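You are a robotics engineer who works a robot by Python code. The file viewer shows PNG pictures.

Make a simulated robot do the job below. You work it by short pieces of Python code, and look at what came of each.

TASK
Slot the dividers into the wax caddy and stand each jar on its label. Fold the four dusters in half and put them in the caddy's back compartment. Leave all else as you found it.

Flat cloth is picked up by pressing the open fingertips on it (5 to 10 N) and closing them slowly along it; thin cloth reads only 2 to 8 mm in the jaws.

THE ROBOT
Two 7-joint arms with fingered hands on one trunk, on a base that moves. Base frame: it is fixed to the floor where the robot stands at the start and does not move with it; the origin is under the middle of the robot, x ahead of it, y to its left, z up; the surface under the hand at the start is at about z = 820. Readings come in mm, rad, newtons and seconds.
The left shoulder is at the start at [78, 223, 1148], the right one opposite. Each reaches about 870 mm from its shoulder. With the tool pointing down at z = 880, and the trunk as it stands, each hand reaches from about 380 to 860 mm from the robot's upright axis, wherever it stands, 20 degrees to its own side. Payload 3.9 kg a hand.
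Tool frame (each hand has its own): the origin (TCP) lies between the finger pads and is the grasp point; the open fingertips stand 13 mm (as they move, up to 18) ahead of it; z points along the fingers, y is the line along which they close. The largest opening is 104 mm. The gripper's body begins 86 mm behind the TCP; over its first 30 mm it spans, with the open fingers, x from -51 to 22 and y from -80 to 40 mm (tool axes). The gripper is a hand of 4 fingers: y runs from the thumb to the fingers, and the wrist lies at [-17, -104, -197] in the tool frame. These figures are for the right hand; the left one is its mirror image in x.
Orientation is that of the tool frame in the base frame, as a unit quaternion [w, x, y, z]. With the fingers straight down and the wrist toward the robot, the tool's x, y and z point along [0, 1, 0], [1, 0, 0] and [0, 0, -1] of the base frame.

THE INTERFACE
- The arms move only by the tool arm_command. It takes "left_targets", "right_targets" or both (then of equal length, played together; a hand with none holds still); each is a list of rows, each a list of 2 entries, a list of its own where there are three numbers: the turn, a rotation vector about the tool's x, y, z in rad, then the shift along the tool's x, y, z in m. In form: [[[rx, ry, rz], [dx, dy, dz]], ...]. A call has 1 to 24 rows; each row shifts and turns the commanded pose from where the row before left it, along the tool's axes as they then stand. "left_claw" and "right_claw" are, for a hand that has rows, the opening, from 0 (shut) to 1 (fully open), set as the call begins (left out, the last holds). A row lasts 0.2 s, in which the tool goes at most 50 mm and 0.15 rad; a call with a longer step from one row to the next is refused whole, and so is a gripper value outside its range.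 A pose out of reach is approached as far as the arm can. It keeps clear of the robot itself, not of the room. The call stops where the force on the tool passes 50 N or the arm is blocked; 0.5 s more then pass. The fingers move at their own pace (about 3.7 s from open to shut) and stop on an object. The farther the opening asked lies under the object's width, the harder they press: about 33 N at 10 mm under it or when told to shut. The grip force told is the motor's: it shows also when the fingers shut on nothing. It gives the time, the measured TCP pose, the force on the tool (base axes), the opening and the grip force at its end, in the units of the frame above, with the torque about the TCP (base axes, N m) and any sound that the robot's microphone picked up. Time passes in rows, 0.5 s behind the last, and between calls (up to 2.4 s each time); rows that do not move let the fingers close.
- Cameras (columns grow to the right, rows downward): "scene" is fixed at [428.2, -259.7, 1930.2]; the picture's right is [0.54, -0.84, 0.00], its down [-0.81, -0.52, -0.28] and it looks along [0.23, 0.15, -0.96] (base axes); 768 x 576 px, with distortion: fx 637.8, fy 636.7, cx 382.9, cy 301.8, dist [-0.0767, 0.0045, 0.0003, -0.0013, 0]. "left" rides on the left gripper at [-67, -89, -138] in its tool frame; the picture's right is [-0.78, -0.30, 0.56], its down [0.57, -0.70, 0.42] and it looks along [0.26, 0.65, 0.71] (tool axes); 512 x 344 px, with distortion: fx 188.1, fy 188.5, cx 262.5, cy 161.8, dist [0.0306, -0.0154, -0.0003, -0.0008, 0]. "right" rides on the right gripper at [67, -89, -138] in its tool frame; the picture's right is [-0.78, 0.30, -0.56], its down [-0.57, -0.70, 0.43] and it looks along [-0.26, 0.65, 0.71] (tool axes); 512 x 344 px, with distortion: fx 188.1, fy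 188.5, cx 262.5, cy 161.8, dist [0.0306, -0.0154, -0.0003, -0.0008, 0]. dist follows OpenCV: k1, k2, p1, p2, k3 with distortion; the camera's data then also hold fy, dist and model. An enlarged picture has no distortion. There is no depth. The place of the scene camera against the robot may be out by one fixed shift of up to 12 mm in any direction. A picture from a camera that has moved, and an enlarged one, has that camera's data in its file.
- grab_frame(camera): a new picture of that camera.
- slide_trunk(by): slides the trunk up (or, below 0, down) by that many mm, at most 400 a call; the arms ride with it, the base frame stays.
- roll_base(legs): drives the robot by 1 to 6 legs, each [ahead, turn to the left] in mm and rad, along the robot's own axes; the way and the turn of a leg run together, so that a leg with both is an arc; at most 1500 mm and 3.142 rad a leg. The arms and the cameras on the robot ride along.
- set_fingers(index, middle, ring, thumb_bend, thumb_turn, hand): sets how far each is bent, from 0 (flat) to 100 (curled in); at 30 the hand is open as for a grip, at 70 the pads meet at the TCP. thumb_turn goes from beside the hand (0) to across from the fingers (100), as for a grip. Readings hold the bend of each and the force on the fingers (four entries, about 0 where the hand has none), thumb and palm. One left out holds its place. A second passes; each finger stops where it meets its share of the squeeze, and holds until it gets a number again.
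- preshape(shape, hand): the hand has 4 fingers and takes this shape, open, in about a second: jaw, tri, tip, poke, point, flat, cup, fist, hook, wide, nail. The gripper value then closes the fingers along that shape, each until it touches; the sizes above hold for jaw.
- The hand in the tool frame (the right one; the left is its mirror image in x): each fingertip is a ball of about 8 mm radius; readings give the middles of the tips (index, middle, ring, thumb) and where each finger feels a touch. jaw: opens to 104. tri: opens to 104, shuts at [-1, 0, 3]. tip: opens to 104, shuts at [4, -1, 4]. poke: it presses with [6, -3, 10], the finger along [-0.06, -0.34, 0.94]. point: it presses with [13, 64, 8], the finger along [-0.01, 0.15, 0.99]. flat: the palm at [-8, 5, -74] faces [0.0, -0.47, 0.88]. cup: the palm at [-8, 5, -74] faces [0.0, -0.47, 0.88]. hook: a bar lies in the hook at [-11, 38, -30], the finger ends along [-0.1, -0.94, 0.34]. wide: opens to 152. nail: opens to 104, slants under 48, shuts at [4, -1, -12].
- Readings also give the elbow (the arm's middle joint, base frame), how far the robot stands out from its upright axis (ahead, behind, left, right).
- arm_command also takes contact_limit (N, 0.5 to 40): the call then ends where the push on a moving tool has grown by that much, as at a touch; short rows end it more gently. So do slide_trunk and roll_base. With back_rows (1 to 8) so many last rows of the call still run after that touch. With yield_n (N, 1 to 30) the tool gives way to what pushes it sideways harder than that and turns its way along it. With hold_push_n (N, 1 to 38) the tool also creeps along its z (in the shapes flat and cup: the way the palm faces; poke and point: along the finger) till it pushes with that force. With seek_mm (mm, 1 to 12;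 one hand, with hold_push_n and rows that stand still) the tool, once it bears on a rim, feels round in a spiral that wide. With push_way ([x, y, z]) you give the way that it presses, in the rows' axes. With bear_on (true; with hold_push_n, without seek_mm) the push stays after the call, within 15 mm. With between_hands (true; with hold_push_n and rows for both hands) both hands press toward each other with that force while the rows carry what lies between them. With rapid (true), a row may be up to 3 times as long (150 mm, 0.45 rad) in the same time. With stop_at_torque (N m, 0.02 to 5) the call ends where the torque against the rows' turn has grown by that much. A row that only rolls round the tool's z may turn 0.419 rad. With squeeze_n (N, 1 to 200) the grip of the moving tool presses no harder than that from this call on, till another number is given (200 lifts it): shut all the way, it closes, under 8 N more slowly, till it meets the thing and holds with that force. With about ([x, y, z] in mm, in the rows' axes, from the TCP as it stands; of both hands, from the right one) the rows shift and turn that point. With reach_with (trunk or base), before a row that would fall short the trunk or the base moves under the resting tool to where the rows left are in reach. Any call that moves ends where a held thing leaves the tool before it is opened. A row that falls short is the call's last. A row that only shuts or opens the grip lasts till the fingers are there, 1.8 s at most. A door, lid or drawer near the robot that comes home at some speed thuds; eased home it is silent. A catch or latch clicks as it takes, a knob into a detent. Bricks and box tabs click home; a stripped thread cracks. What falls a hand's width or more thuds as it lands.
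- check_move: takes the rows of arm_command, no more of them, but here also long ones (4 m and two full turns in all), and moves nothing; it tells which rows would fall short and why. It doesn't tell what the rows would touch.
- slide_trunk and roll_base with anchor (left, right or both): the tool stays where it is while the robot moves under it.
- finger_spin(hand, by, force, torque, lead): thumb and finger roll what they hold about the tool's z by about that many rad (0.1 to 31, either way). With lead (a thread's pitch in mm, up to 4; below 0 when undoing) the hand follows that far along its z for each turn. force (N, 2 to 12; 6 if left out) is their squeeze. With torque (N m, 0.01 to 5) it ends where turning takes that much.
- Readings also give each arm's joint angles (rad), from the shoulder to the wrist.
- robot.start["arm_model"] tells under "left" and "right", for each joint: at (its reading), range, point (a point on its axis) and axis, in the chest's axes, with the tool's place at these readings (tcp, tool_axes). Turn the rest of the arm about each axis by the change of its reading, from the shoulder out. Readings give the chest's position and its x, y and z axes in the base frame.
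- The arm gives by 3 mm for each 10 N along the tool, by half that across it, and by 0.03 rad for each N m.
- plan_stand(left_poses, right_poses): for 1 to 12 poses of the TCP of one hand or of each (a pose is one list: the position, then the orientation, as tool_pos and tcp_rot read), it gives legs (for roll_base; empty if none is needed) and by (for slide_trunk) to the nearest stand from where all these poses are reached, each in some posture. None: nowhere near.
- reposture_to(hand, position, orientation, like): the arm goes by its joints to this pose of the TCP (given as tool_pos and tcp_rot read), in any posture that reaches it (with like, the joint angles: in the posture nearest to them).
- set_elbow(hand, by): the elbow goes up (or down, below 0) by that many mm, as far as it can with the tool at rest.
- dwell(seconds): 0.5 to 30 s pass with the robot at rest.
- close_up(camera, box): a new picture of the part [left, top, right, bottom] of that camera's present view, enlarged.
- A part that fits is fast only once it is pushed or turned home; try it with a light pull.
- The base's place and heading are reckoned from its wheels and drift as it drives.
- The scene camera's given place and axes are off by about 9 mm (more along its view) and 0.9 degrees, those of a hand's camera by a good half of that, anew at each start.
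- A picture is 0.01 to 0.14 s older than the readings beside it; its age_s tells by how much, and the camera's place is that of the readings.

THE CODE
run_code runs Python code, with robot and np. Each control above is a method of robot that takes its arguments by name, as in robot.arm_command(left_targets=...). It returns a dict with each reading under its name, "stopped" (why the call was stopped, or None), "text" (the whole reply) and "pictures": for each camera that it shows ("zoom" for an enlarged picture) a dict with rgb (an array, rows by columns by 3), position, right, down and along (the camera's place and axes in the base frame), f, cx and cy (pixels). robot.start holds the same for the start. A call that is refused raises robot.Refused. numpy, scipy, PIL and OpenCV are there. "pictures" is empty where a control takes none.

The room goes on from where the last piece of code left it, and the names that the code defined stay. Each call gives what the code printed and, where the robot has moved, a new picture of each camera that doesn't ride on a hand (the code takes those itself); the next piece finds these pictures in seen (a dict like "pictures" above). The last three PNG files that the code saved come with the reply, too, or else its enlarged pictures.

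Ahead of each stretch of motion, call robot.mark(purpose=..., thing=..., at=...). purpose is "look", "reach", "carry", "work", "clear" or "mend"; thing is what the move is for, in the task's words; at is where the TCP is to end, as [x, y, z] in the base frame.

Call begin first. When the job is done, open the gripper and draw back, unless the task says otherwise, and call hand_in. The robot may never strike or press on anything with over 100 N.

Request:
begin()

```text
The code runs in /workdir/runs/start0.
clock: 0.0
left_tool_pos: [495.8, 111.6, 980.8]
left_tcp_rot: [-0.003, 0.705, 0.709, 0.002]
left_wrist_force: [0.0, 0.0, 0.0]
left_moment: [0.0, 0.0, 0.0]
left_finger_gap: 103.8
left_grip_force: 0.0
left_shape: jaw
left_bend: [30.0, 30.0, 30.0, 30.0, 98.0]
left_finger forces: [0.1, 0.1, 0.1, 0.0, 0.1, 0.0]
left_fingertips: [[-12.3, 59.0, 3.3], [11.0, 60.1, 3.9], [34.8, 59.7, -0.1], [0.2, -59.8, 0.7]]
left_joint angles: [0.391, -0.113, -0.344, 2.217, -0.276, -2.002, 0.297]
left_elbow: [203.1, 171.1, 890.0]
right_tool_pos: [472.7, -258.0, 1052.4]
right_tcp_rot: [0.003, 0.707, 0.707, 0.001]
right_wrist_force: [0.0, 0.0, 0.0]
right_moment: [0.0, 0.0, 0.0]
right_finger_gap: 103.8
right_grip_force: 0.0
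right_shape: jaw
right_bend: [30.0, 30.0, 30.0, 30.0, 98.0]
right_finger forces: [0.0, 0.0, 0.0, 0.0, 0.0, 0.1]
right_fingertips: [[12.1, 58.5, 2.4], [-10.4, 59.5, 4.0], [-34.8, 59.4, 0.5], [0.6, -60.7, 0.6]]
right_joint angles: [-0.752, 1.899, 0.951, 2.44, 1.353, -1.079, 1.079]
right_elbow: [91.1, -493.0, 1248.0]
trunk travel left (down, up): [-599.0, 341.0]
robot x, y, heading: [0.6, 1.9, 0.004]
stands out: [570.0, 240.0, 290.0, 570.0]
chest position: [0.2, -0.1, 1145.8]
chest axes: [[1.0, 0.0, -0.0001], [0.0, 1.0, 0.0001], [0.0001, -0.0001, 1.0]]
at 0 s; pictures: scene
```

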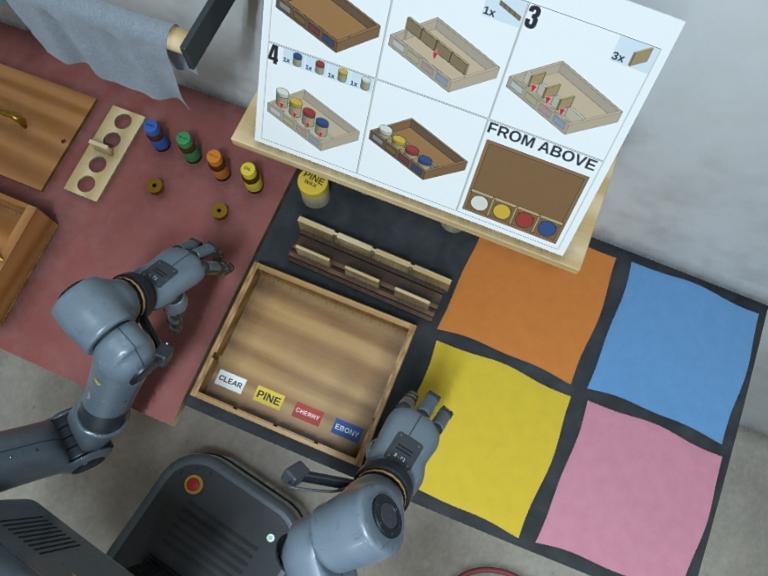

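```python
from PIL import Image
import cv2, os
print(os.getcwd())
print(robot.start.keys())
print(robot.start["arm_model"])
p=robot.start["pictures"]["scene"]
print({k:(v if k!='rgb' else v.shape) for k,v in p.items()})
def save(pic,name,scale=1):
    im=Image.fromarray(np.asarray(pic['rgb']).astype(np.uint8))
    if scale!=1: im=im.resize((int(im.width*scale),int(im.height*scale)),Image.LANCZOS)
    im.save(name)
r=robot.close_up(camera="scene",box=[240,0,700,280]); z_board=r['pictures']['zoom']; save(z_board,'a.png')
print({k:(v if k!='rgb' else v.shape) for k,v in z_board.items()})
r=robot.grab_frame(camera="left"); L0=r['pictures']['left']; save(L0,'b.png',2)
r=robot.grab_frame(camera="right"); R0=r['pictures']['right']; save(R0,'c.png',2)
print({k:(v if k!='rgb' else v.shape) for k,v in R0.items()})
```

```text
/workdir/runs/start0
dict_keys(['stopped', 'text', 'clock', 'left_tool_pos', 'left_tcp_rot', 'left_wrist_force', 'left_moment', 'left_finger_gap', 'left_grip_force', 'left_shape', 'left_bend', 'left_finger forces', 'left_fingertips', 'left_joint angles', 'left_elbow', 'right_tool_pos', 'right_tcp_rot', 'right_wrist_force', 'right_moment', 'right_finger_gap', 'right_grip_force', 'right_shape', 'right_bend', 'right_finger forces', 'right_fingertips', 'right_joint angles', 'right_elbow', 'trunk travel left (down, up)', 'robot x, y, heading', 'stands out', 'chest position', 'chest axes', 'pictures', 'arm_model'])
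{'left': {'at': [0.39043, -0.11414, -0.34435, 2.21727, -0.27611, -2.00154, 0.29601], 'range': [[-1.15192, 2.96706], [-0.40143, 2.56563], [-2.56563, 2.56563], [0.03491, 2.51327], [-2.86234, 2.86234], [-2.00713, 2.00713], [-3.00197, 3.00197]], 'point': [[69.8, 153.7, 0.1], [77.7, 222.7, 1.5], [107.9, 211.1, -78.9], [202.8, 170.8, -255.7], [274.2, 130.4, -177.8], [391.1, 127.0, 31.5], [424.2, 127.4, -12.4]], 'axis': [[0.0, -0.9554, -0.2954], [0.9247, -0.1124, 0.3637], [-0.3485, 0.1343, 0.9276], [-0.4564, -0.8888, -0.0428], [-0.4436, 0.2689, -0.8549], [-0.2288, -0.9563, -0.1821], [-0.6022, -0.008, 0.7983]], 'slides': [False, False, False, False, False, False, False], 'tcp': [495.7, 112.0, -165.1], 'tool_axes': [[-0.0044, 1.0, 0.0067], [1.0, 0.0044, 0.0005], [0.0004, 0.0067, -1.0]]}, 'right': {'at': [-0.75294, 1.89822, 0.95033, 2.44067, 1.35211, -1.07879, 1.07774], 'range': [[-1.15192, 2.96706], [-0.40143, 2.56563], [-2.56563, 2.56563], [0.03491, 2.51327], [-2.86234, 2.86234], [-2.00713, 2.00713], [-3.00197, 3.00197]], 'point': [[69.8, -153.4, 0.1], [55.8, -221.3, 5.4], [57.4, -303.6, 32.7], [90.4, -493.4, 101.8], [180.5, -425.1, 98.4], [366.8, -274.2, 102.6], [400.2, -274.3, 58.9]], 'axis': [[0.0, -0.9553, 0.2956], [-0.7298, 0.2021, 0.6531], [0.0187, -0.949, 0.3146], [-0.1965, 0.305, 0.9319], [0.6179, 0.7764, -0.1239], [0.7005, -0.4722, 0.5351], [0.6065, -0.0011, -0.7951]], 'slides': [False, False, False, False, False, False, False], 'tcp': [472.4, -257.7, -93.3], 'tool_axes': [[-0.0004, 1.0, -0.0016], [1.0, 0.0004, 0.0059], [0.0059, -0.0016, -1.0]]}}
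{'position': array([ 428.2, -259.7, 1930.2]), 'right': array([ 0.5421, -0.8403,  0.    ]), 'down': array([-0.8073, -0.5208, -0.2775]), 'along': array([ 0.2332,  0.1504, -0.9607]), 'f': 637.8, 'cx': 382.9, 'cy': 301.8, 'fy': 636.7, 'dist': array([-0.0767,  0.0045,  0.0003, -0.0013,  0.    ]), 'model': 'radial', 'age_s': 0.058, 'rgb': (576, 768, 3)}
{'position': array([ 428.2, -259.7, 1930.2]), 'right': array([ 0.5421, -0.8403,  0.    ]), 'down': array([-0.8073, -0.5208, -0.2775]), 'along': array([ 0.2332,  0.1504, -0.9607]), 'f': 1028.2, 'cx': 234.9, 'cy': 513.5, 'age_s': 0.058, 'rgb': (576, 768, 3)}
{'position': array([ 382.9, -190. , 1190. ]), 'right': array([ 0.2933, -0.7748,  0.5601]), 'down': array([-0.6998, -0.5731, -0.4265]), 'along': array([ 0.6514, -0.2669, -0.7103]), 'f': 188.1, 'cx': 262.5, 'cy': 161.8, 'fy': 188.5, 'dist': array([ 0.0306, -0.0154, -0.0003, -0.0008,  0.    ]), 'model': 'radial', 'age_s': 0.027, 'rgb': (344, 512, 3)}
at 0 s; pictures: a.png, b.png, c.png
```

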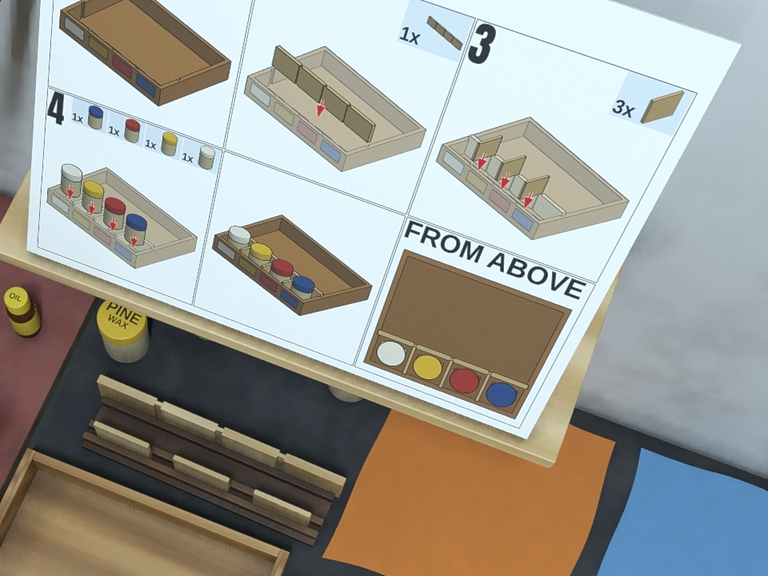

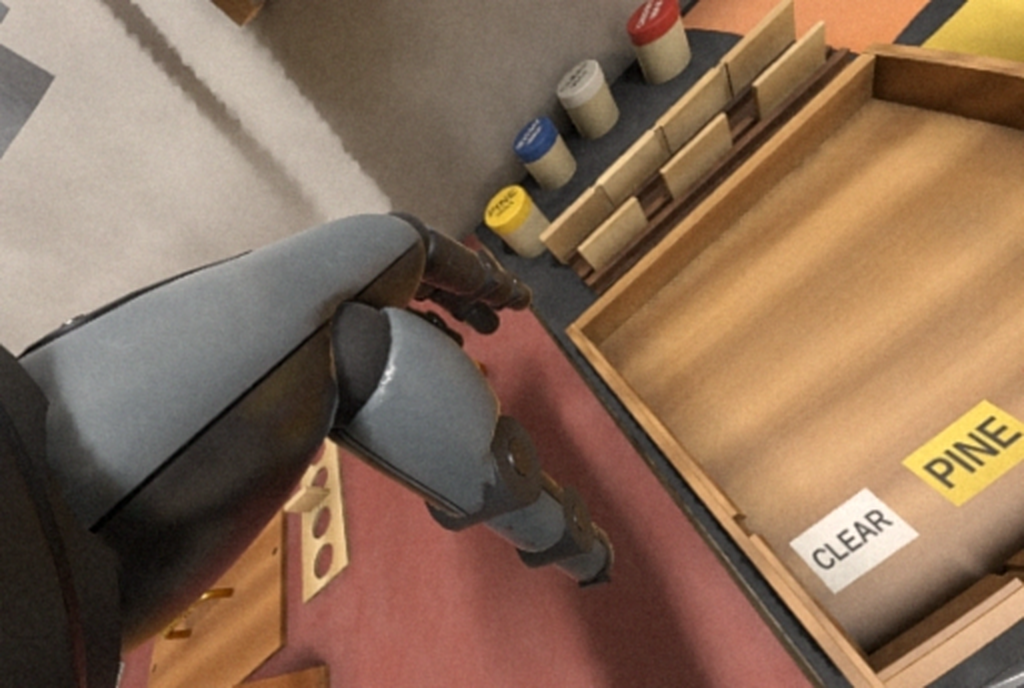

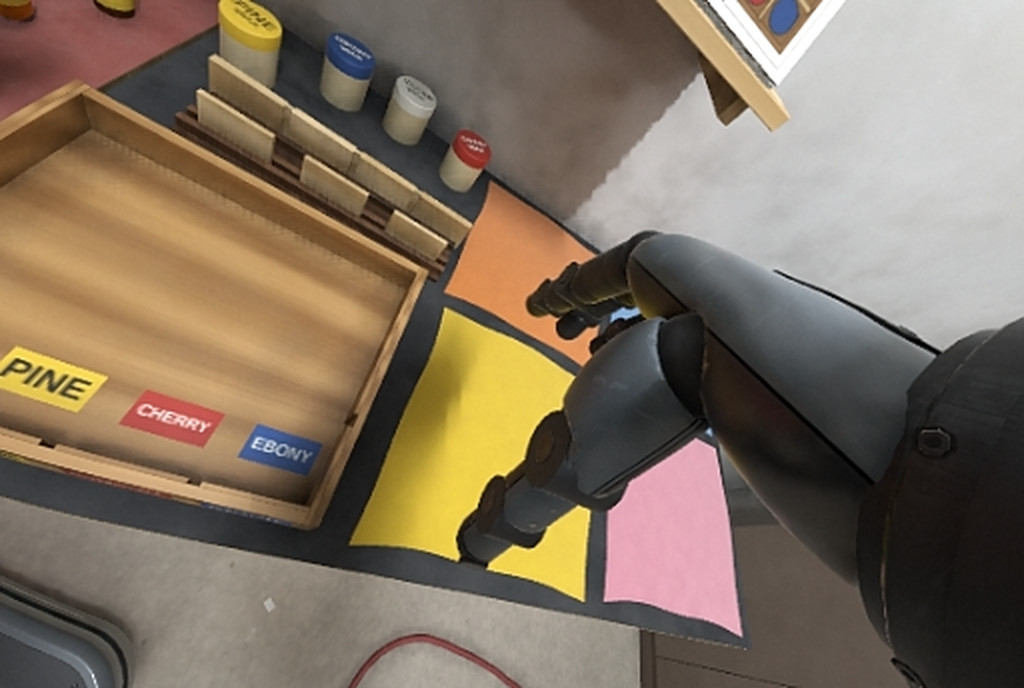

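```python
def zoom(cam,box,name=None):
    r=robot.close_up(camera=cam,box=box); z=r['pictures']['zoom']
    if name: save(z,name)
    return z
z_caddy=zoom("scene",[170,250,450,480],'a.png')
z_rack=zoom("scene",[270,160,480,330],'b.png')
z_front=zoom("scene",[180,350,380,480],'c.png')
for z in (z_caddy,z_rack,z_front): print(z['f'],z['cx'],z['cy'],z['rgb'].shape)
```

```text
1575.3 566.8 129.1 (576, 768, 3)
2145.1 410.2 480.6 (576, 768, 3)
2417.8 778.6 -146.4 (576, 768, 3)
at 0 s; pictures: a.png, b.png, c.png
```

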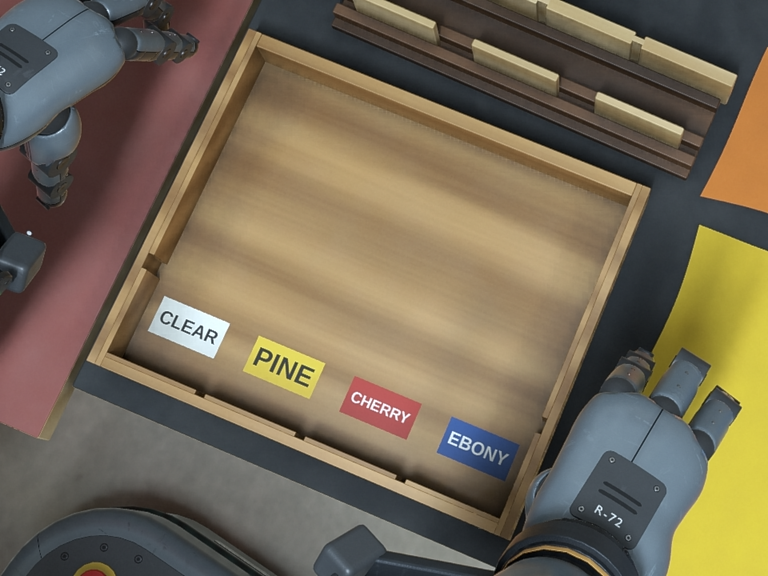

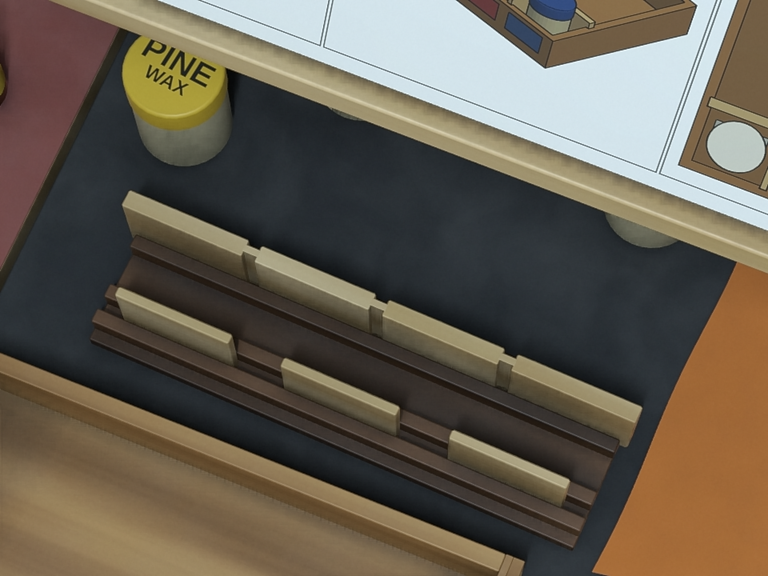

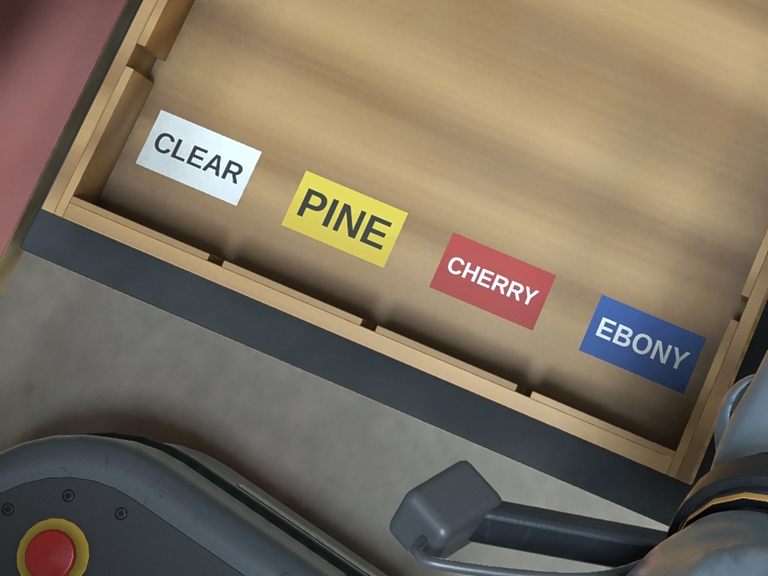

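```python
zr1=zoom("right",[70,0,270,150],'a.png')
zl1=zoom("left",[230,0,450,165],'b.png')
zb=zoom("scene",[360,0,660,140],'c.png')
for z in (zr1,zl1): print({k:(v if k!='rgb' else v.shape) for k,v in z.items()})
```

```text
{'position': array([ 382.9, -190. , 1190. ]), 'right': array([ 0.2933, -0.7748,  0.5601]), 'down': array([-0.6998, -0.5731, -0.4265]), 'along': array([ 0.6514, -0.2669, -0.7103]), 'f': 437.9, 'cx': 469.1, 'cy': 372.4, 'age_s': 0.027, 'rgb': (346, 512, 3)}
{'position': array([ 407.8,   43.1, 1118.4]), 'right': array([-0.2941, -0.7732, -0.5618]), 'down': array([-0.7037,  0.573 , -0.4201]), 'along': array([ 0.6468,  0.2718, -0.7126]), 'f': 397.5, 'cx': 93.0, 'cy': 338.9, 'age_s': 0.022, 'rgb': (346, 512, 3)}
at 0 s; pictures: a.png, b.png, c.png
```

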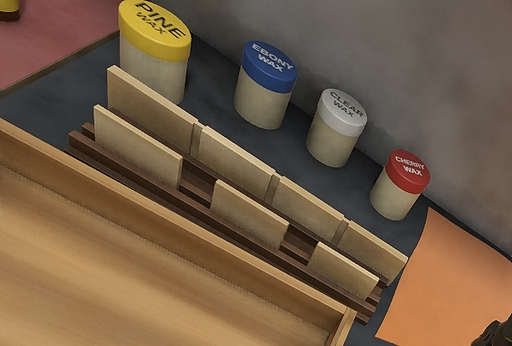

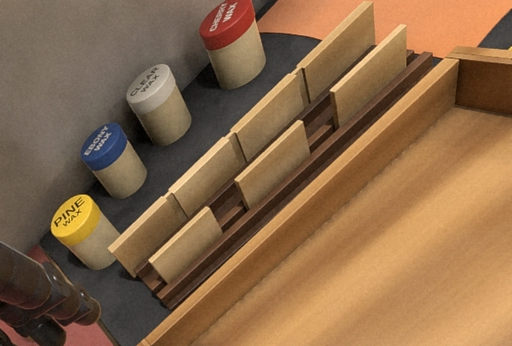

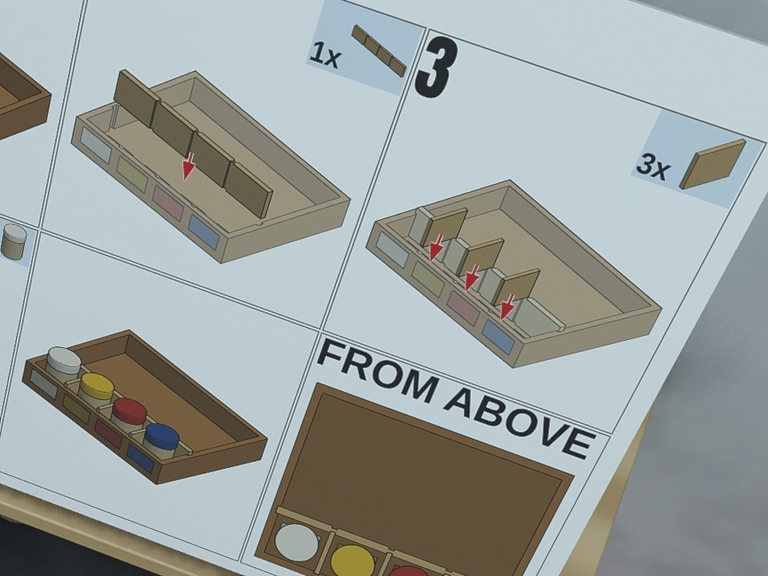

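```python
from scipy.spatial.transform import Rotation as Rot
from scipy.optimize import least_squares
from PIL import ImageDraw
np.set_printoptions(precision=1,suppress=True,linewidth=160)
def camK(p): return np.array([[p['f'],0,p['cx']],[0,p.get('fy',p['f']),p['cy']],[0,0,1.]])
def camR(p):
    M=np.array([p['right'],p['down'],p['along']],float).T
    U,_,Vt=np.linalg.svd(M); return U@Vt
def norm_uv(p,u,v):
    if 'dist' in p:
        x=cv2.undistortPointsIter(np.array([[[u,v]]],float),camK(p),np.array(p['dist'],float),None,None,(3,50,1e-9))[0,0]
    else: x=np.array([(u-p['cx'])/p['f'],(v-p['cy'])/p['f']])
    return x
def ray(p,u,v):
    x=norm_uv(p,u,v); d=camR(p)@np.array([x[0],x[1],1]); return np.array(p['position'],float),d/np.linalg.norm(d)
def onz(p,u,v,z):
    o,d=ray(p,u,v); return o+d*(z-o[2])/d[2]
def proj(p,P):
    P=np.atleast_2d(np.array(P,float)); Q=(P-p['position'])@camR(p)
    uv,_=cv2.projectPoints(Q,np.zeros(3),np.zeros(3),camK(p),np.array(p.get('dist',np.zeros(5)),float))
    return uv[:,0]
def tri(obs):
    A=np.zeros((3,3));b=np.zeros(3);rs=[]
    for p,u,v in obs:
        o,d=ray(p,u,v);M=np.eye(3)-np.outer(d,d);A+=M;b+=M@o;rs.append((o,M))
    X=np.linalg.solve(A,b); return X,[round(float(np.linalg.norm(M@(X-o))),1) for o,M in rs]
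def show(p,name,scale=2,grid=50,pts=None,lines=None,crop=None):
    im=Image.fromarray(np.asarray(p['rgb']).astype(np.uint8))
    x0=y0=0
    if crop: im=im.crop(crop); x0,y0=crop[:2]
    W,H=im.size
    im=im.resize((int(W*scale),int(H*scale)),Image.BICUBIC); d=ImageDraw.Draw(im)
    T=lambda u,v:((u-x0+.5)*scale-.5,(v-y0+.5)*scale-.5)
    if grid:
        for u in range(-(-x0//grid)*grid,x0+W,grid):
            d.text((T(u,0)[0]+2,0),str(u),fill=(0,255,0))
            for v in range(-(-y0//grid)*grid,y0+H,grid):
                a,b=T(u,v); d.line([a-3,b,a+3,b],fill=(0,255,0)); d.line([a,b-3,a,b+3],fill=(0,255,0))
        for v in range(-(-y0//grid)*grid,y0+H,grid): d.text((0,T(0,v)[1]+2),str(v),fill=(0,255,0))
    if pts is not None:
        for u,v in proj(p,pts):
            a,b=T(u,v); d.ellipse([a-2,b-2,a+2,b+2],outline=(255,0,255))
    if lines is not None:
        for Ls in lines:
            Ls=np.array(Ls,float); dense=np.concatenate([np.linspace(Ls[i],Ls[i+1],8) for i in range(len(Ls)-1)])
            d.line([T(u,v) for u,v in proj(p,dense)],fill=(0,255,255),width=1)
    im.save(name)
zr2=zoom("right",[0,120,230,275]); show(zr2,'a.png')
zl2=zoom("left",[270,150,512,344]); show(zl2,'b.png')
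show(z_caddy,'c.png',1.5)
```

```text
at 0 s; pictures: a.png, b.png, c.png
```

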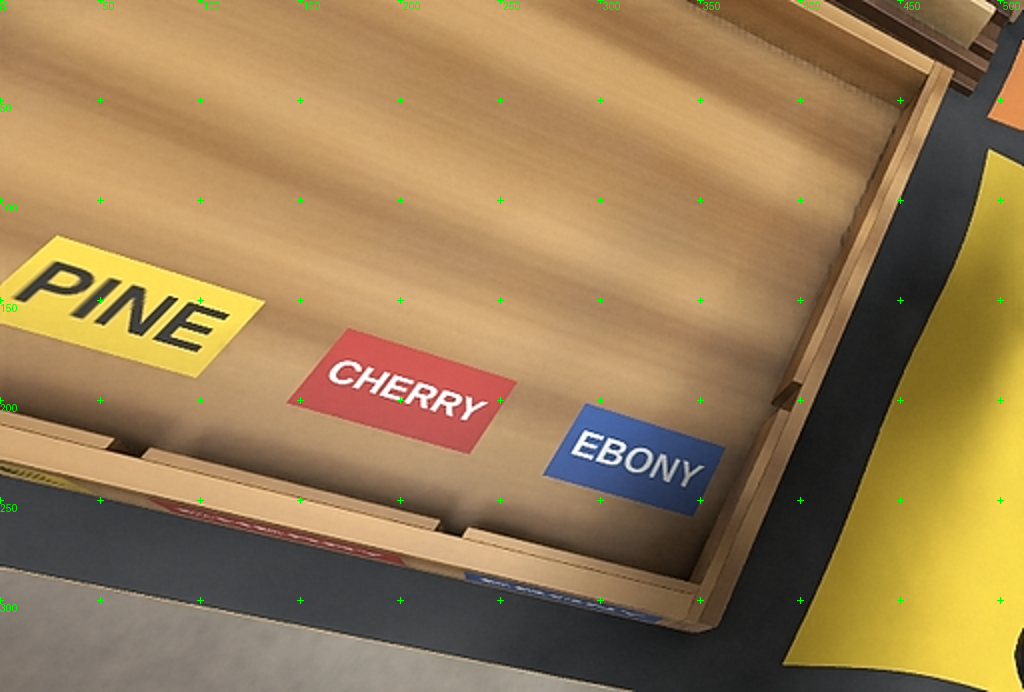

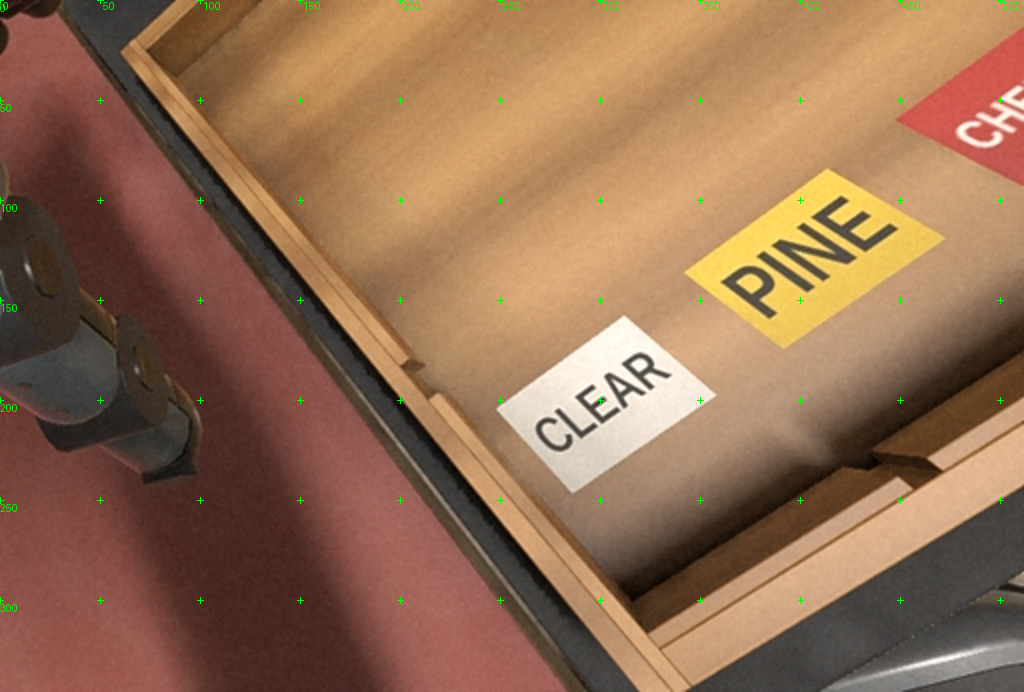

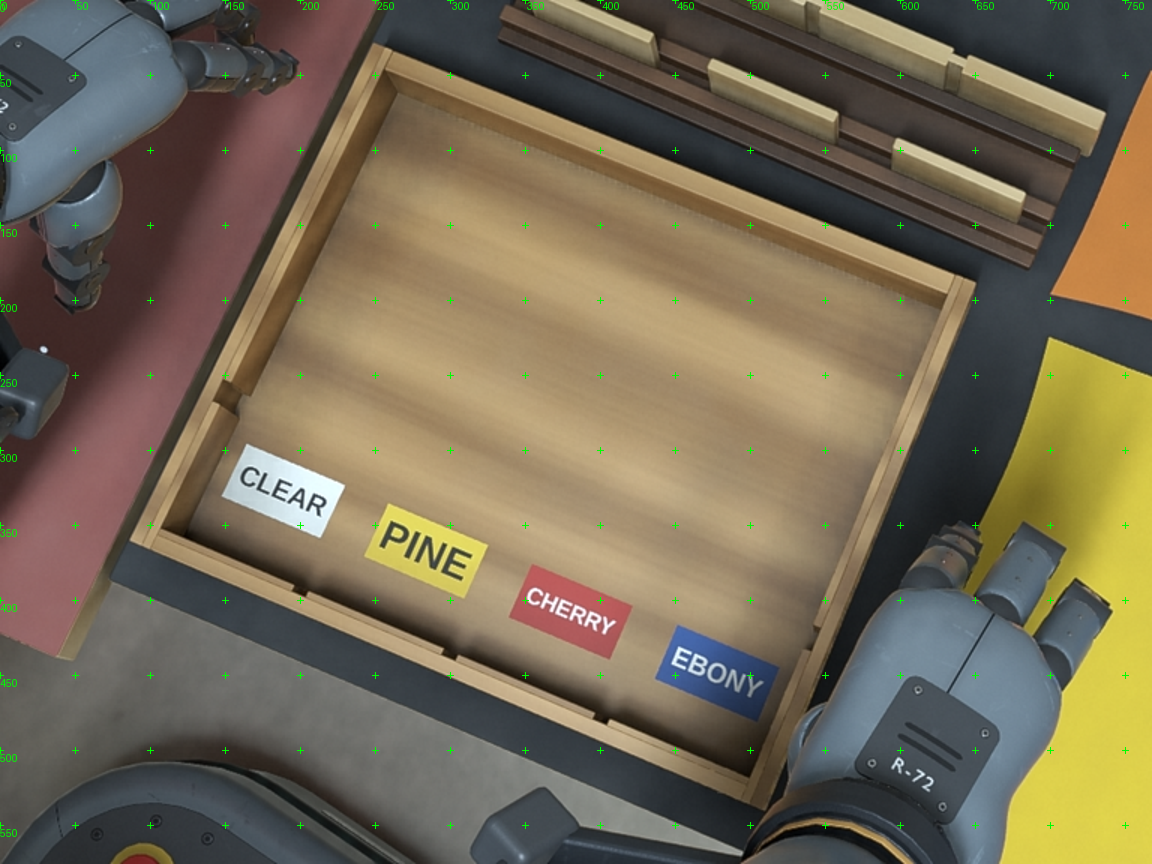

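```python
def px(p,a,b,s=1,o=(0,0)): return (p,(a+.5)/s-.5+o[0],(b+.5)/s-.5+o[1])
OBS={}
def add(n,*o): OBS.setdefault(n,[]).extend(o)
for n,c in dict(CL=[(160,110),(262,151),(237,206),(136,162)],PI=[(306,171),(408,213),(385,268),(282,224)],CH=[(453,233),(556,276),(533,330),(430,286)],EB=[(602,295),(705,338),(684,393),(579,350)]).items():
    for i,q in enumerate(c): add(n+str(i),px(z_front,*q))
for n,c in dict(PI=[(57,236),(265,302),(197,377)],CH=[(348,328),(517,381),(470,453),(287,402)],EB=[(585,403),(726,447),(695,516),(543,474)]).items():
    for i,q in enumerate(c): add(n+str(i),px(zr2,*q,2))
for n,c in dict(CL=[(497,408),(624,316),(717,395),(573,492)],PI=[(684,272),(828,168),(946,238),(784,349)],CH=[(896,119)]).items():
    for i,q in enumerate(c): add(n+str(i),px(zl2,*q,2))
add('cBL',px(z_caddy,375,43,1.5),px(zl2,121,52,2))
add('cBR',px(z_caddy,976,284,1.5),px(zr2,953,70,2))
for n,o in OBS.items(): print(n,*tri(o))
zr3=zoom("right",[80,15,170,105]); show(zr3,'a.png',2)
zr4=zoom("right",[150,55,250,145]); show(zr4,'b.png',2)
show(z_rack,'c.png',1.5)
```

```text
CL0 [425.2  53.  928.8] [12.0, 12.0]
CL1 [434.1  16.4 891.5] [13.1, 13.1]
CL2 [411.5  11.8 898.6] [10.6, 10.6]
CL3 [405.7  47.4 940.3] [8.8, 8.8]
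PI0 [437.9  -5.9 839.6] [20.3, 9.8, 12.0]
PI1 [446.3 -54.8 842.6] [20.0, 10.4, 11.6]
PI2 [421.3 -59.5 844.6] [18.8, 10.6, 10.8]
PI3 [415.   -6.8 888.7] [11.4, 11.4]
CH0 [449.9 -76.3 843.6] [19.5, 10.3, 11.3]
CH1 [ 480.8 -102.1  706.3] [8.3, 8.3]
CH2 [ 453.5 -101.3  659.7] [8.3, 8.3]
CH3 [442.3 -33.9 648.3] [0.8, 0.8]
EB0 [ 482.2 -132.   733.5] [10.3, 10.3]
EB1 [ 483.2 -191.2  799. ] [12.7, 12.7]
EB2 [ 454.8 -196.9  817.6] [13.0, 13.0]
EB3 [ 453.5 -136.2  718.8] [10.9, 10.9]
cBL [626.2 129.1 845.4] [16.2, 16.2]
cBR [ 687.6 -173.5  833.7] [10.9, 10.9]
at 0 s; pictures: a.png, b.png, c.png
```

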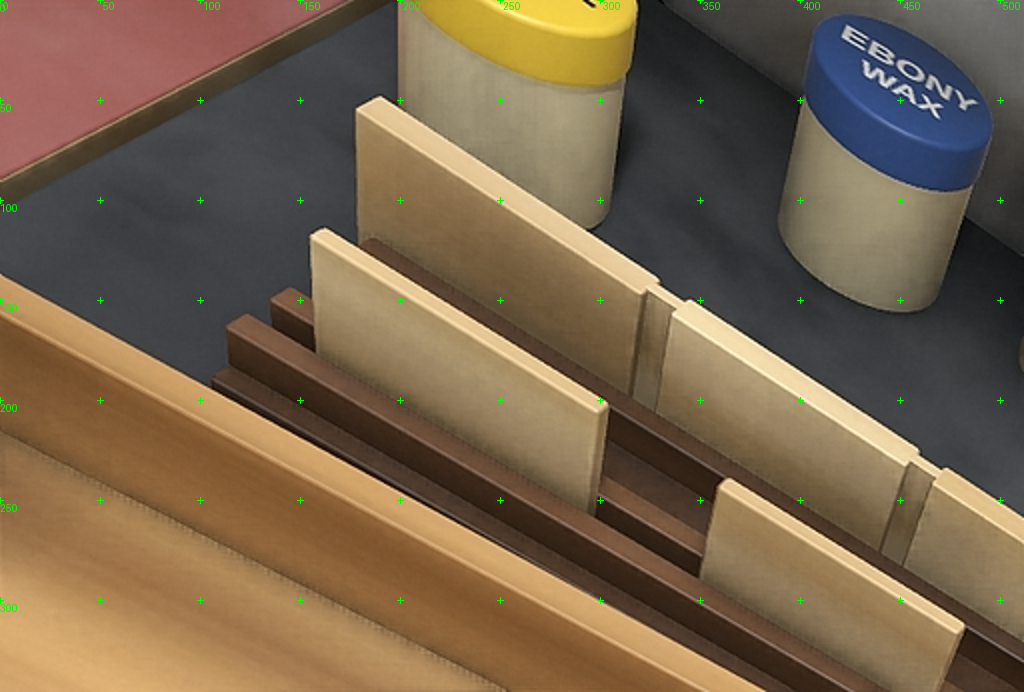

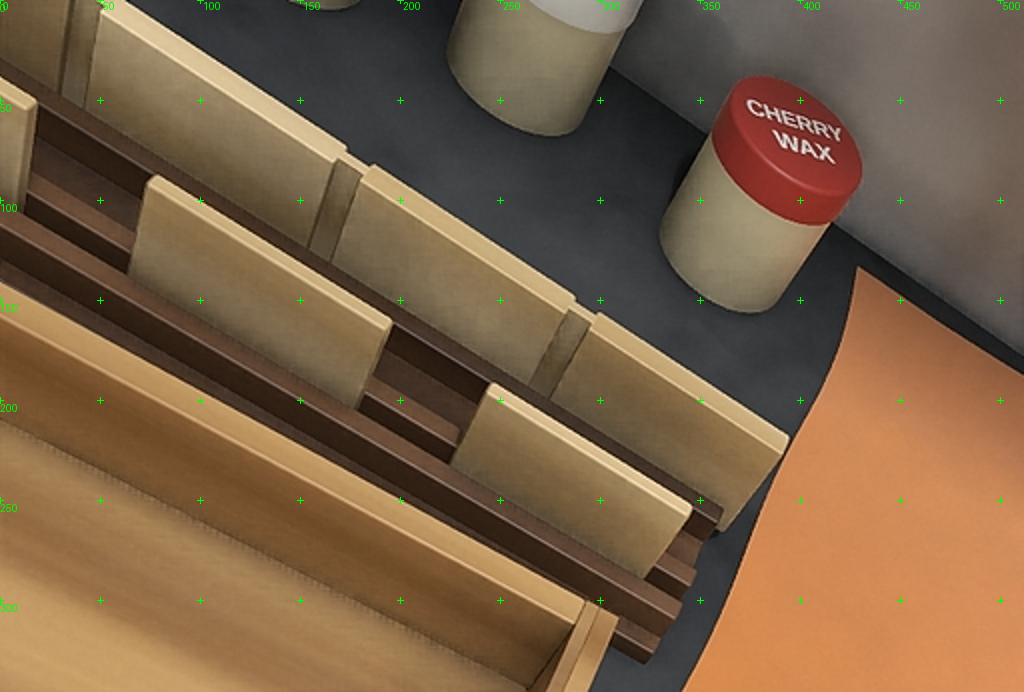

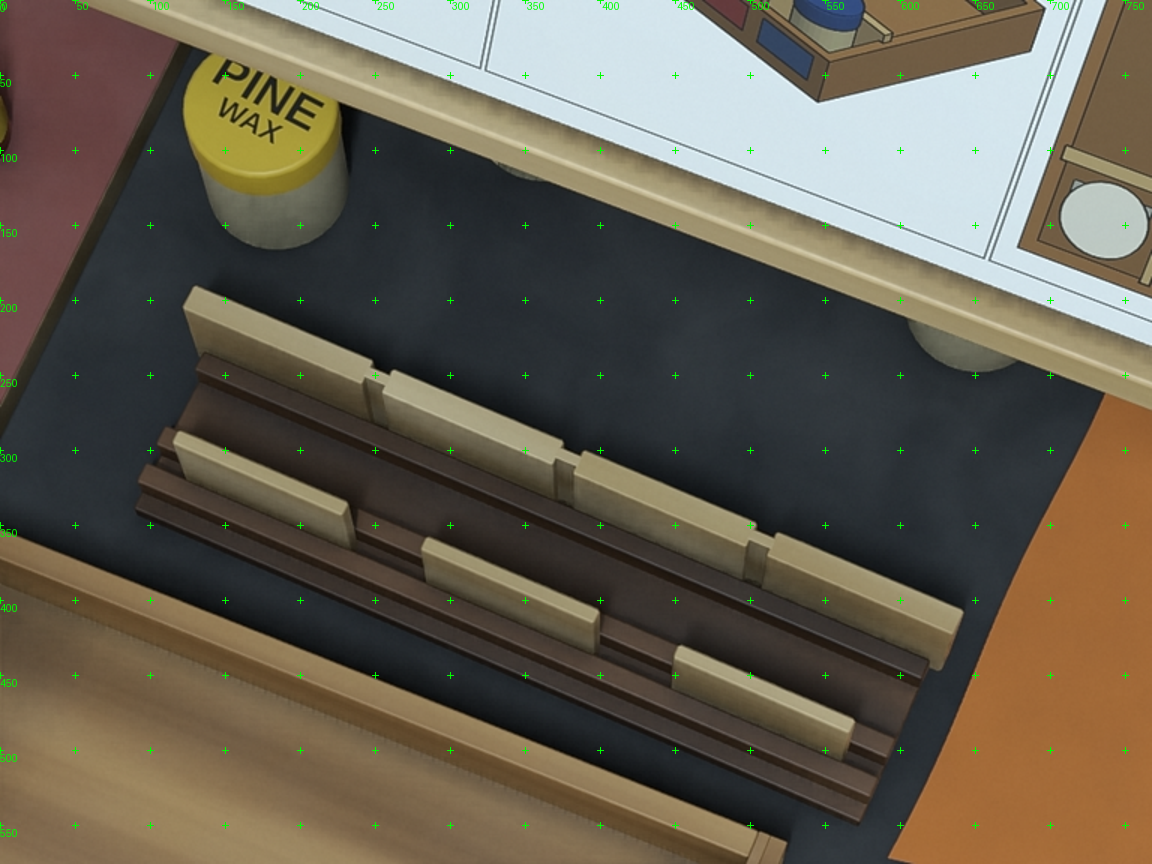

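```python
zl3=zoom("left",[250,70,370,170]); show(zl3,'a.png',2)
zl4=zoom("left",[320,0,450,90]); show(zl4,'b.png',2)
zr5=zoom("right",[0,0,130,100]); show(zr5,'c.png',2)
```

```text
at 0 s; pictures: a.png, b.png, c.png
```

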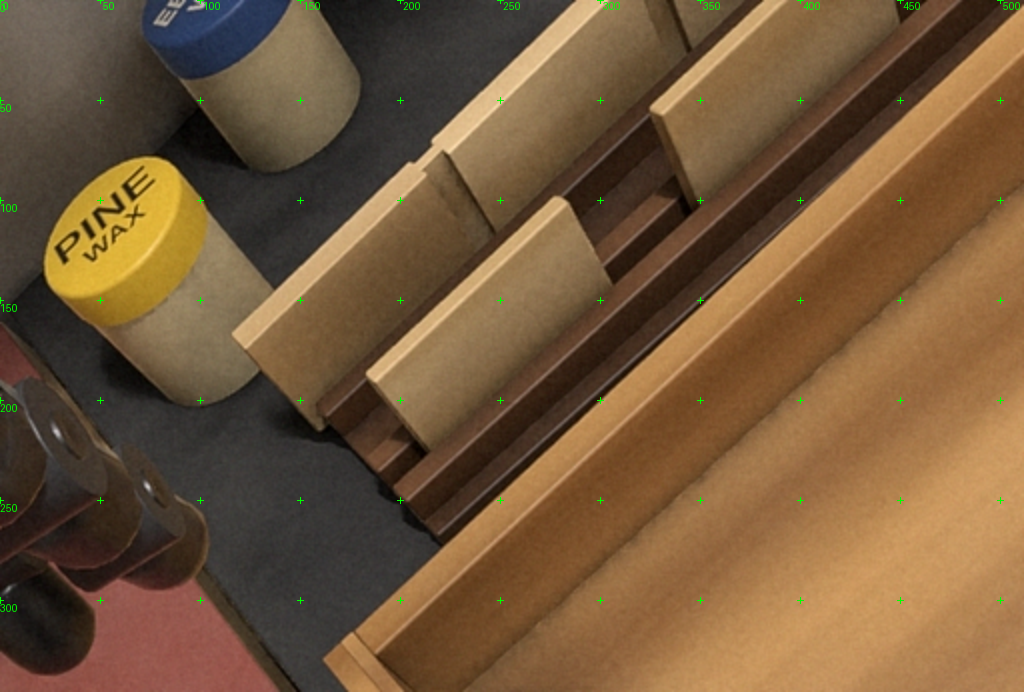

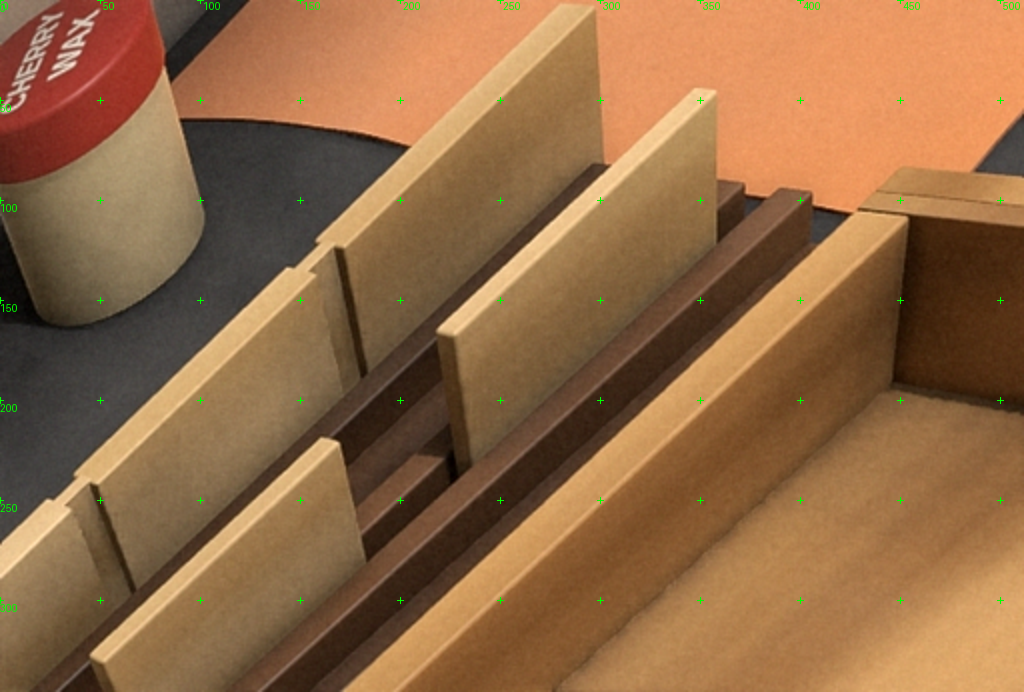

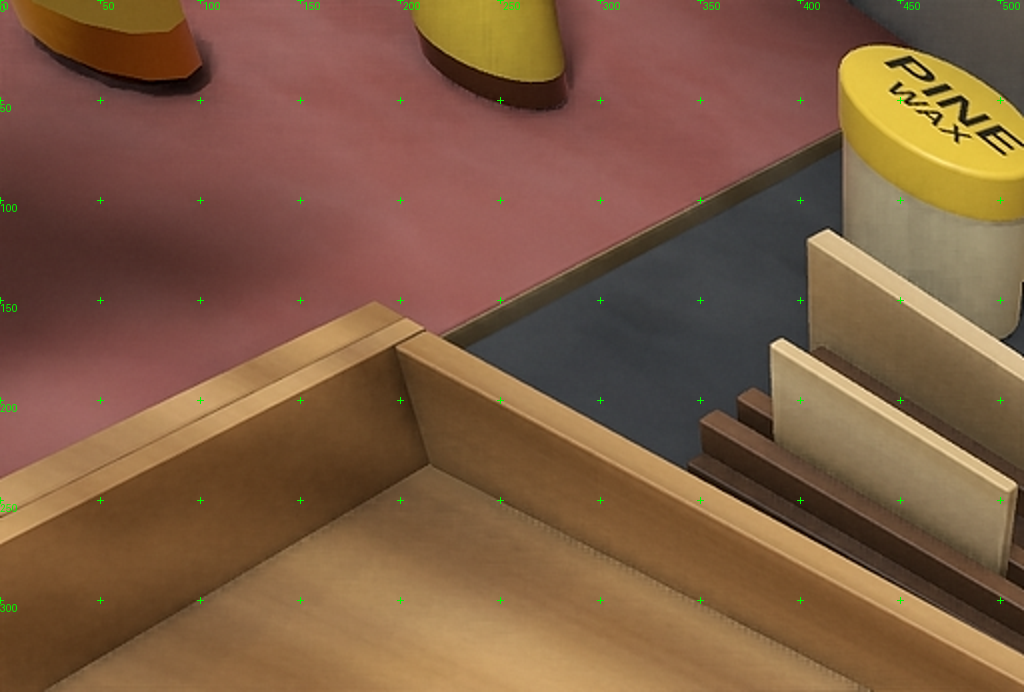

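```python
S0=robot.start['pictures']['scene']
for z in (S0,z_board,z_caddy,z_rack,z_front,zb): z['cam']='scene'
for z in (R0,zr1,zr2,zr3,zr4,zr5): z['cam']='right'
for z in (L0,zl1,zl2,zl3,zl4): z['cam']='left'
def addm(p,s,**k):
    for n,q in k.items(): add(n,px(p,*q,s))
addm(z_rack,1.5,LBL=(195,286),LFL=(184,305),LBR=(963,610),LFR=(954,631),s1BL=(181,432),s1FL=(174,444),s1BR=(348,502),s1FR=(342,515),
 s2BL=(428,537),s2FL=(422,550),s2BR=(599,609),s2FR=(594,622),s3BL=(680,645),s3FL=(675,658),s3BR=(855,718),s3FR=(849,731),
 g1BL=(372,360),g1BR=(392,370),g1FL=(362,378),g1FR=(382,390),g2BL=(563,440),g2BR=(583,451),g2FL=(554,460),g2FR=(574,470),g3BL=(756,523),g3BR=(776,533),g3FL=(747,543),g3FR=(767,552))
addm(zr3,2,LBL=(380,96),LFL=(357,108),s1BL=(325,228),s1FL=(311,234),s1BR=(608,405),s1FR=(597,413),g1BL=(659,279),g1BR=(690,300),g1FL=(641,293),g1FR=(673,313))
addm(zr4,2,s2BL=(156,175),s2FL=(147,182),s2BR=(392,320),s2FR=(385,328),s3BL=(495,382),s3FL=(489,390),s3BR=(692,507),s3FR=(686,514),LBR=(789,438),LFR=(781,453),g2BL=(347,148),g2BR=(373,164),g2FR=(361,179),g3BL=(576,298),g3BR=(598,312))
addm(zl3,2,LBL=(232,334),LFL=(245,349),s1BL=(366,374),s1FL=(374,383),s1BR=(556,195),s1FR=(567,201),s2BL=(650,107),s2FL=(661,115),g1BL=(410,162),g1BR=(431,143),g1FL=(426,174),g1FR=(448,154))
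addm(zl4,2,LBR=(562,3),LFR=(595,7),s3BR=(698,88),s3FR=(716,91),s3BL=(437,332),s3FL=(455,336),s2BR=(322,437),s2FR=(339,442),g3BL=(289,267),g3BR=(316,241),g3FL=(316,274),g3FR=(343,248),g2BL=(49,499),g2BR=(75,474),g2FL=(71,509),g2FR=(97,485))
OBS['cBL']=[px(z_caddy,375,43,1.5),px(zl3,323,659,2),px(zr5,375,301,2)]
OBS['cBR']=[px(z_caddy,976,284,1.5),px(zr4,618,617,2),px(zl4,903,167,2)]
OBS['ciBL']=[px(z_caddy,389,73,1.5),px(zl3,376,655,2),px(zr5,396,347,2)]
OBS['ciBR']=[px(zr4,575,626,2),px(zl4,907,217,2)]
OBS['cfBL']=[px(z_caddy,397,93,1.5),px(zr5,430,463,2)]
CORR={c:np.zeros(6) for c in ('scene','left','right')}
def corrected(p,c=None):
    c=CORR[p['cam']] if c is None else c
    R=camR(p); q=dict(p); R2=R@Rot.from_rotvec(c[3:]).as_matrix()
    q['position']=np.array(p['position'],float)+R@c[:3]; q['right'],q['down'],q['along']=R2.T
    return q
def bundle(OBS,extra=None,verbose=True):
    names=[n for n,o in OBS.items() if len(o)>=2]
    X0=np.array([tri([(corrected(p),u,v) for p,u,v in OBS[n]])[0] for n in names])
    cams=['scene','left','right']
    data=[(i,cams.index(p['cam']),np.array(p['position'],float),camR(p),norm_uv(p,u,v)) for i,n in enumerate(names) for p,u,v in OBS[n]]
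    I=np.array([d[0] for d in data]);C=np.array([d[1] for d in data]);O=np.array([d[2] for d in data]);RR=np.array([d[3] for d in data]);UV=np.array([d[4] for d in data])
    sig=np.where(C==0,0.0004,0.0012)[:,None]
    pri=np.array([[9,9,12,.009,.009,.009],[3.5,3.5,3.5,.006,.006,.006],[3.5,3.5,3.5,.006,.006,.006]])
    def f(x):
        c=x[:18].reshape(3,6);X=x[18:].reshape(-1,3)
        Q=np.einsum('nij,ni->nj',RR,X[I]-O)-c[C,:3]
        Rc=Rot.from_rotvec(c[:,3:]).as_matrix()
        Q=np.einsum('nij,ni->nj',Rc[C],Q)
        r=[((Q[:,:2]/Q[:,2:]-UV)/sig).ravel(),(c/pri).ravel()]
        if extra: r.append(extra(dict(zip(names,X))))
        return np.concatenate(r)
    s=least_squares(f,np.concatenate([np.concatenate([CORR[c] for c in cams]),X0.ravel()]),loss='soft_l1',f_scale=2,x_scale='jac')
    c=s.x[:18].reshape(3,6);X=s.x[18:].reshape(-1,3)
    res=np.linalg.norm(f(s.x)[:2*len(I)].reshape(-1,2),axis=1)
    for k,cc in zip(cams,c): CORR[k]=cc; print(k,cc[:3],np.degrees(cc[3:]).round(2))
    if verbose:
        for i,n in enumerate(names): print(n,X[i],res[I==i])
    return dict(zip(names,X))
def flat(X):
    r=[]
    for grp in ([n for n in X if n[:2] in('CL','PI','CH','EB') and len(n)==3],[n for n in X if n[0]=='s' and n[1] in '123'],[n for n in X if n[0] in 'Lg'],['cBL','cBR','ciBL','ciBR']):
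        z=np.array([X[n][2] for n in grp]); r.append((z-z.mean())/0.4)
    return np.concatenate(r)
PT=bundle(OBS,flat)
```

```text
scene [ 5.7 15.7  9.5] [-0.8  0.1  0.3]
left [-2.2 -1.1  5.5] [-0.3 -0.1 -0.3]
right [ 1.   1.6 -4.8] [ 0.   0.4 -0.1]
CL0 [420.3  59.4 828.9] [1.7 0.8]
CL1 [429.3  10.2 828.8] [0.9 0.4]
CL2 [403.5   5.2 828.8] [0.2 0.1]
CL3 [394.8  54.7 828.9] [1.3 0.5]
PI0 [433.3 -11.9 828.6] [0.8 0.6 0.4]
PI1 [442.2 -61.4 828.7] [0.2 0.7 0.5]
PI2 [416.6 -66.1 828.6] [1.  0.4 0.7]
PI3 [407.5 -16.5 828.8] [0.8 0.3]
CH0 [446.1 -83.4 828.8] [1.  0.4 0.8]
CH1 [ 454.8 -132.7  828.8] [0.6 0.5]
CH2 [ 429.5 -137.4  828.8] [0.3 0.2]
CH3 [420.7 -88.  828.8] [0.4 0.2]
EB0 [ 458.7 -154.6  828.8] [0.3 0.3]
EB1 [ 467.6 -203.8  828.8] [0.8 0.6]
EB2 [ 442.5 -209.   828.8] [0.6 0.5]
EB3 [ 433.3 -159.3  828.8] [0.4 0.3]
cBL [605.9 111.4 864.3] [1.  0.4 0.2]
cBR [ 659.3 -188.   864.4] [1.2 0.6 0.5]
LBL [716.5  90.6 872. ] [0.2 0.1 0.2]
LFL [708.3  89.6 871.8] [0.6 0.1 0.6]
LBR [ 758.8 -196.8  872. ] [0.3 0.6 0.5]
LFR [ 750.5 -197.9  871.8] [0.6 0.5 0.5]
s1BL [669.   64.5 872. ] [1.3 0.3 0.8]
s1FL [664.4  64.1 872.2] [1.5 0.9 0.8]
s1BR [678.6   1.  872. ] [0.5 1.1 0.4]
s1FR [673.8   0.2 872.2] [0.1 0.8 1.1]
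s2BL [682.8 -28.8 872.2] [0.4 0.9 0.6]
s2FL [678.1 -29.3 872.2] [1.3 0.8 0.4]
s2BR [692.4 -92.2 872.1] [0.4 0.4 0.2]
s2FR [687.7 -93.  872.2] [0.5 0.8 0.2]
s3BL [ 696.7 -122.   871.9] [0.4 1.  0.8]
s3FL [ 692.1 -122.8  872. ] [1.1 1.6 0.9]
s3BR [ 706.  -185.8  872. ] [1.3 0.8 0.5]
s3FR [ 701.5 -186.   872.1] [0.4 0.6 0.1]
g1BL [726.6  22.9 872. ] [0.4 0.2 0.5]
g1BR [727.5  15.  871.9] [0.6 0.8 0.5]
g1FL [718.6  21.9 871.8] [1.5 0.9 1. ]
g1FR [719.2  13.8 871.9] [0.6 0.5 0.3]
g2BL [737.2 -49.1 871.9] [0.8 0.6 0.3]
g2BR [737.8 -57.  872.2] [0.5 0.3 0.5]
g2FL [729.3 -50.4 871.8] [0.9 1. ]
g2FR [730.  -58.2 871.9] [0.7 0.2 0.8]
g3BL [ 747.5 -121.1  872. ] [0.5 0.5 0.4]
g3BR [ 748.3 -128.7  872.2] [0.5 0.2 0.7]
g3FL [ 739.5 -122.3  871.9] [0.6 0.6]
g3FR [ 740.4 -129.8  872. ] [0.6 0.5]
ciBL [597.7  98.8 864.4] [4.4 1.5 1.1]
ciBR [ 648.7 -179.7  864.1] [1.4 0.5]
cfBL [598.   99.7 827.9] [1.9 0.9]
at 0 s; pictures: none, as the robot has not moved
```

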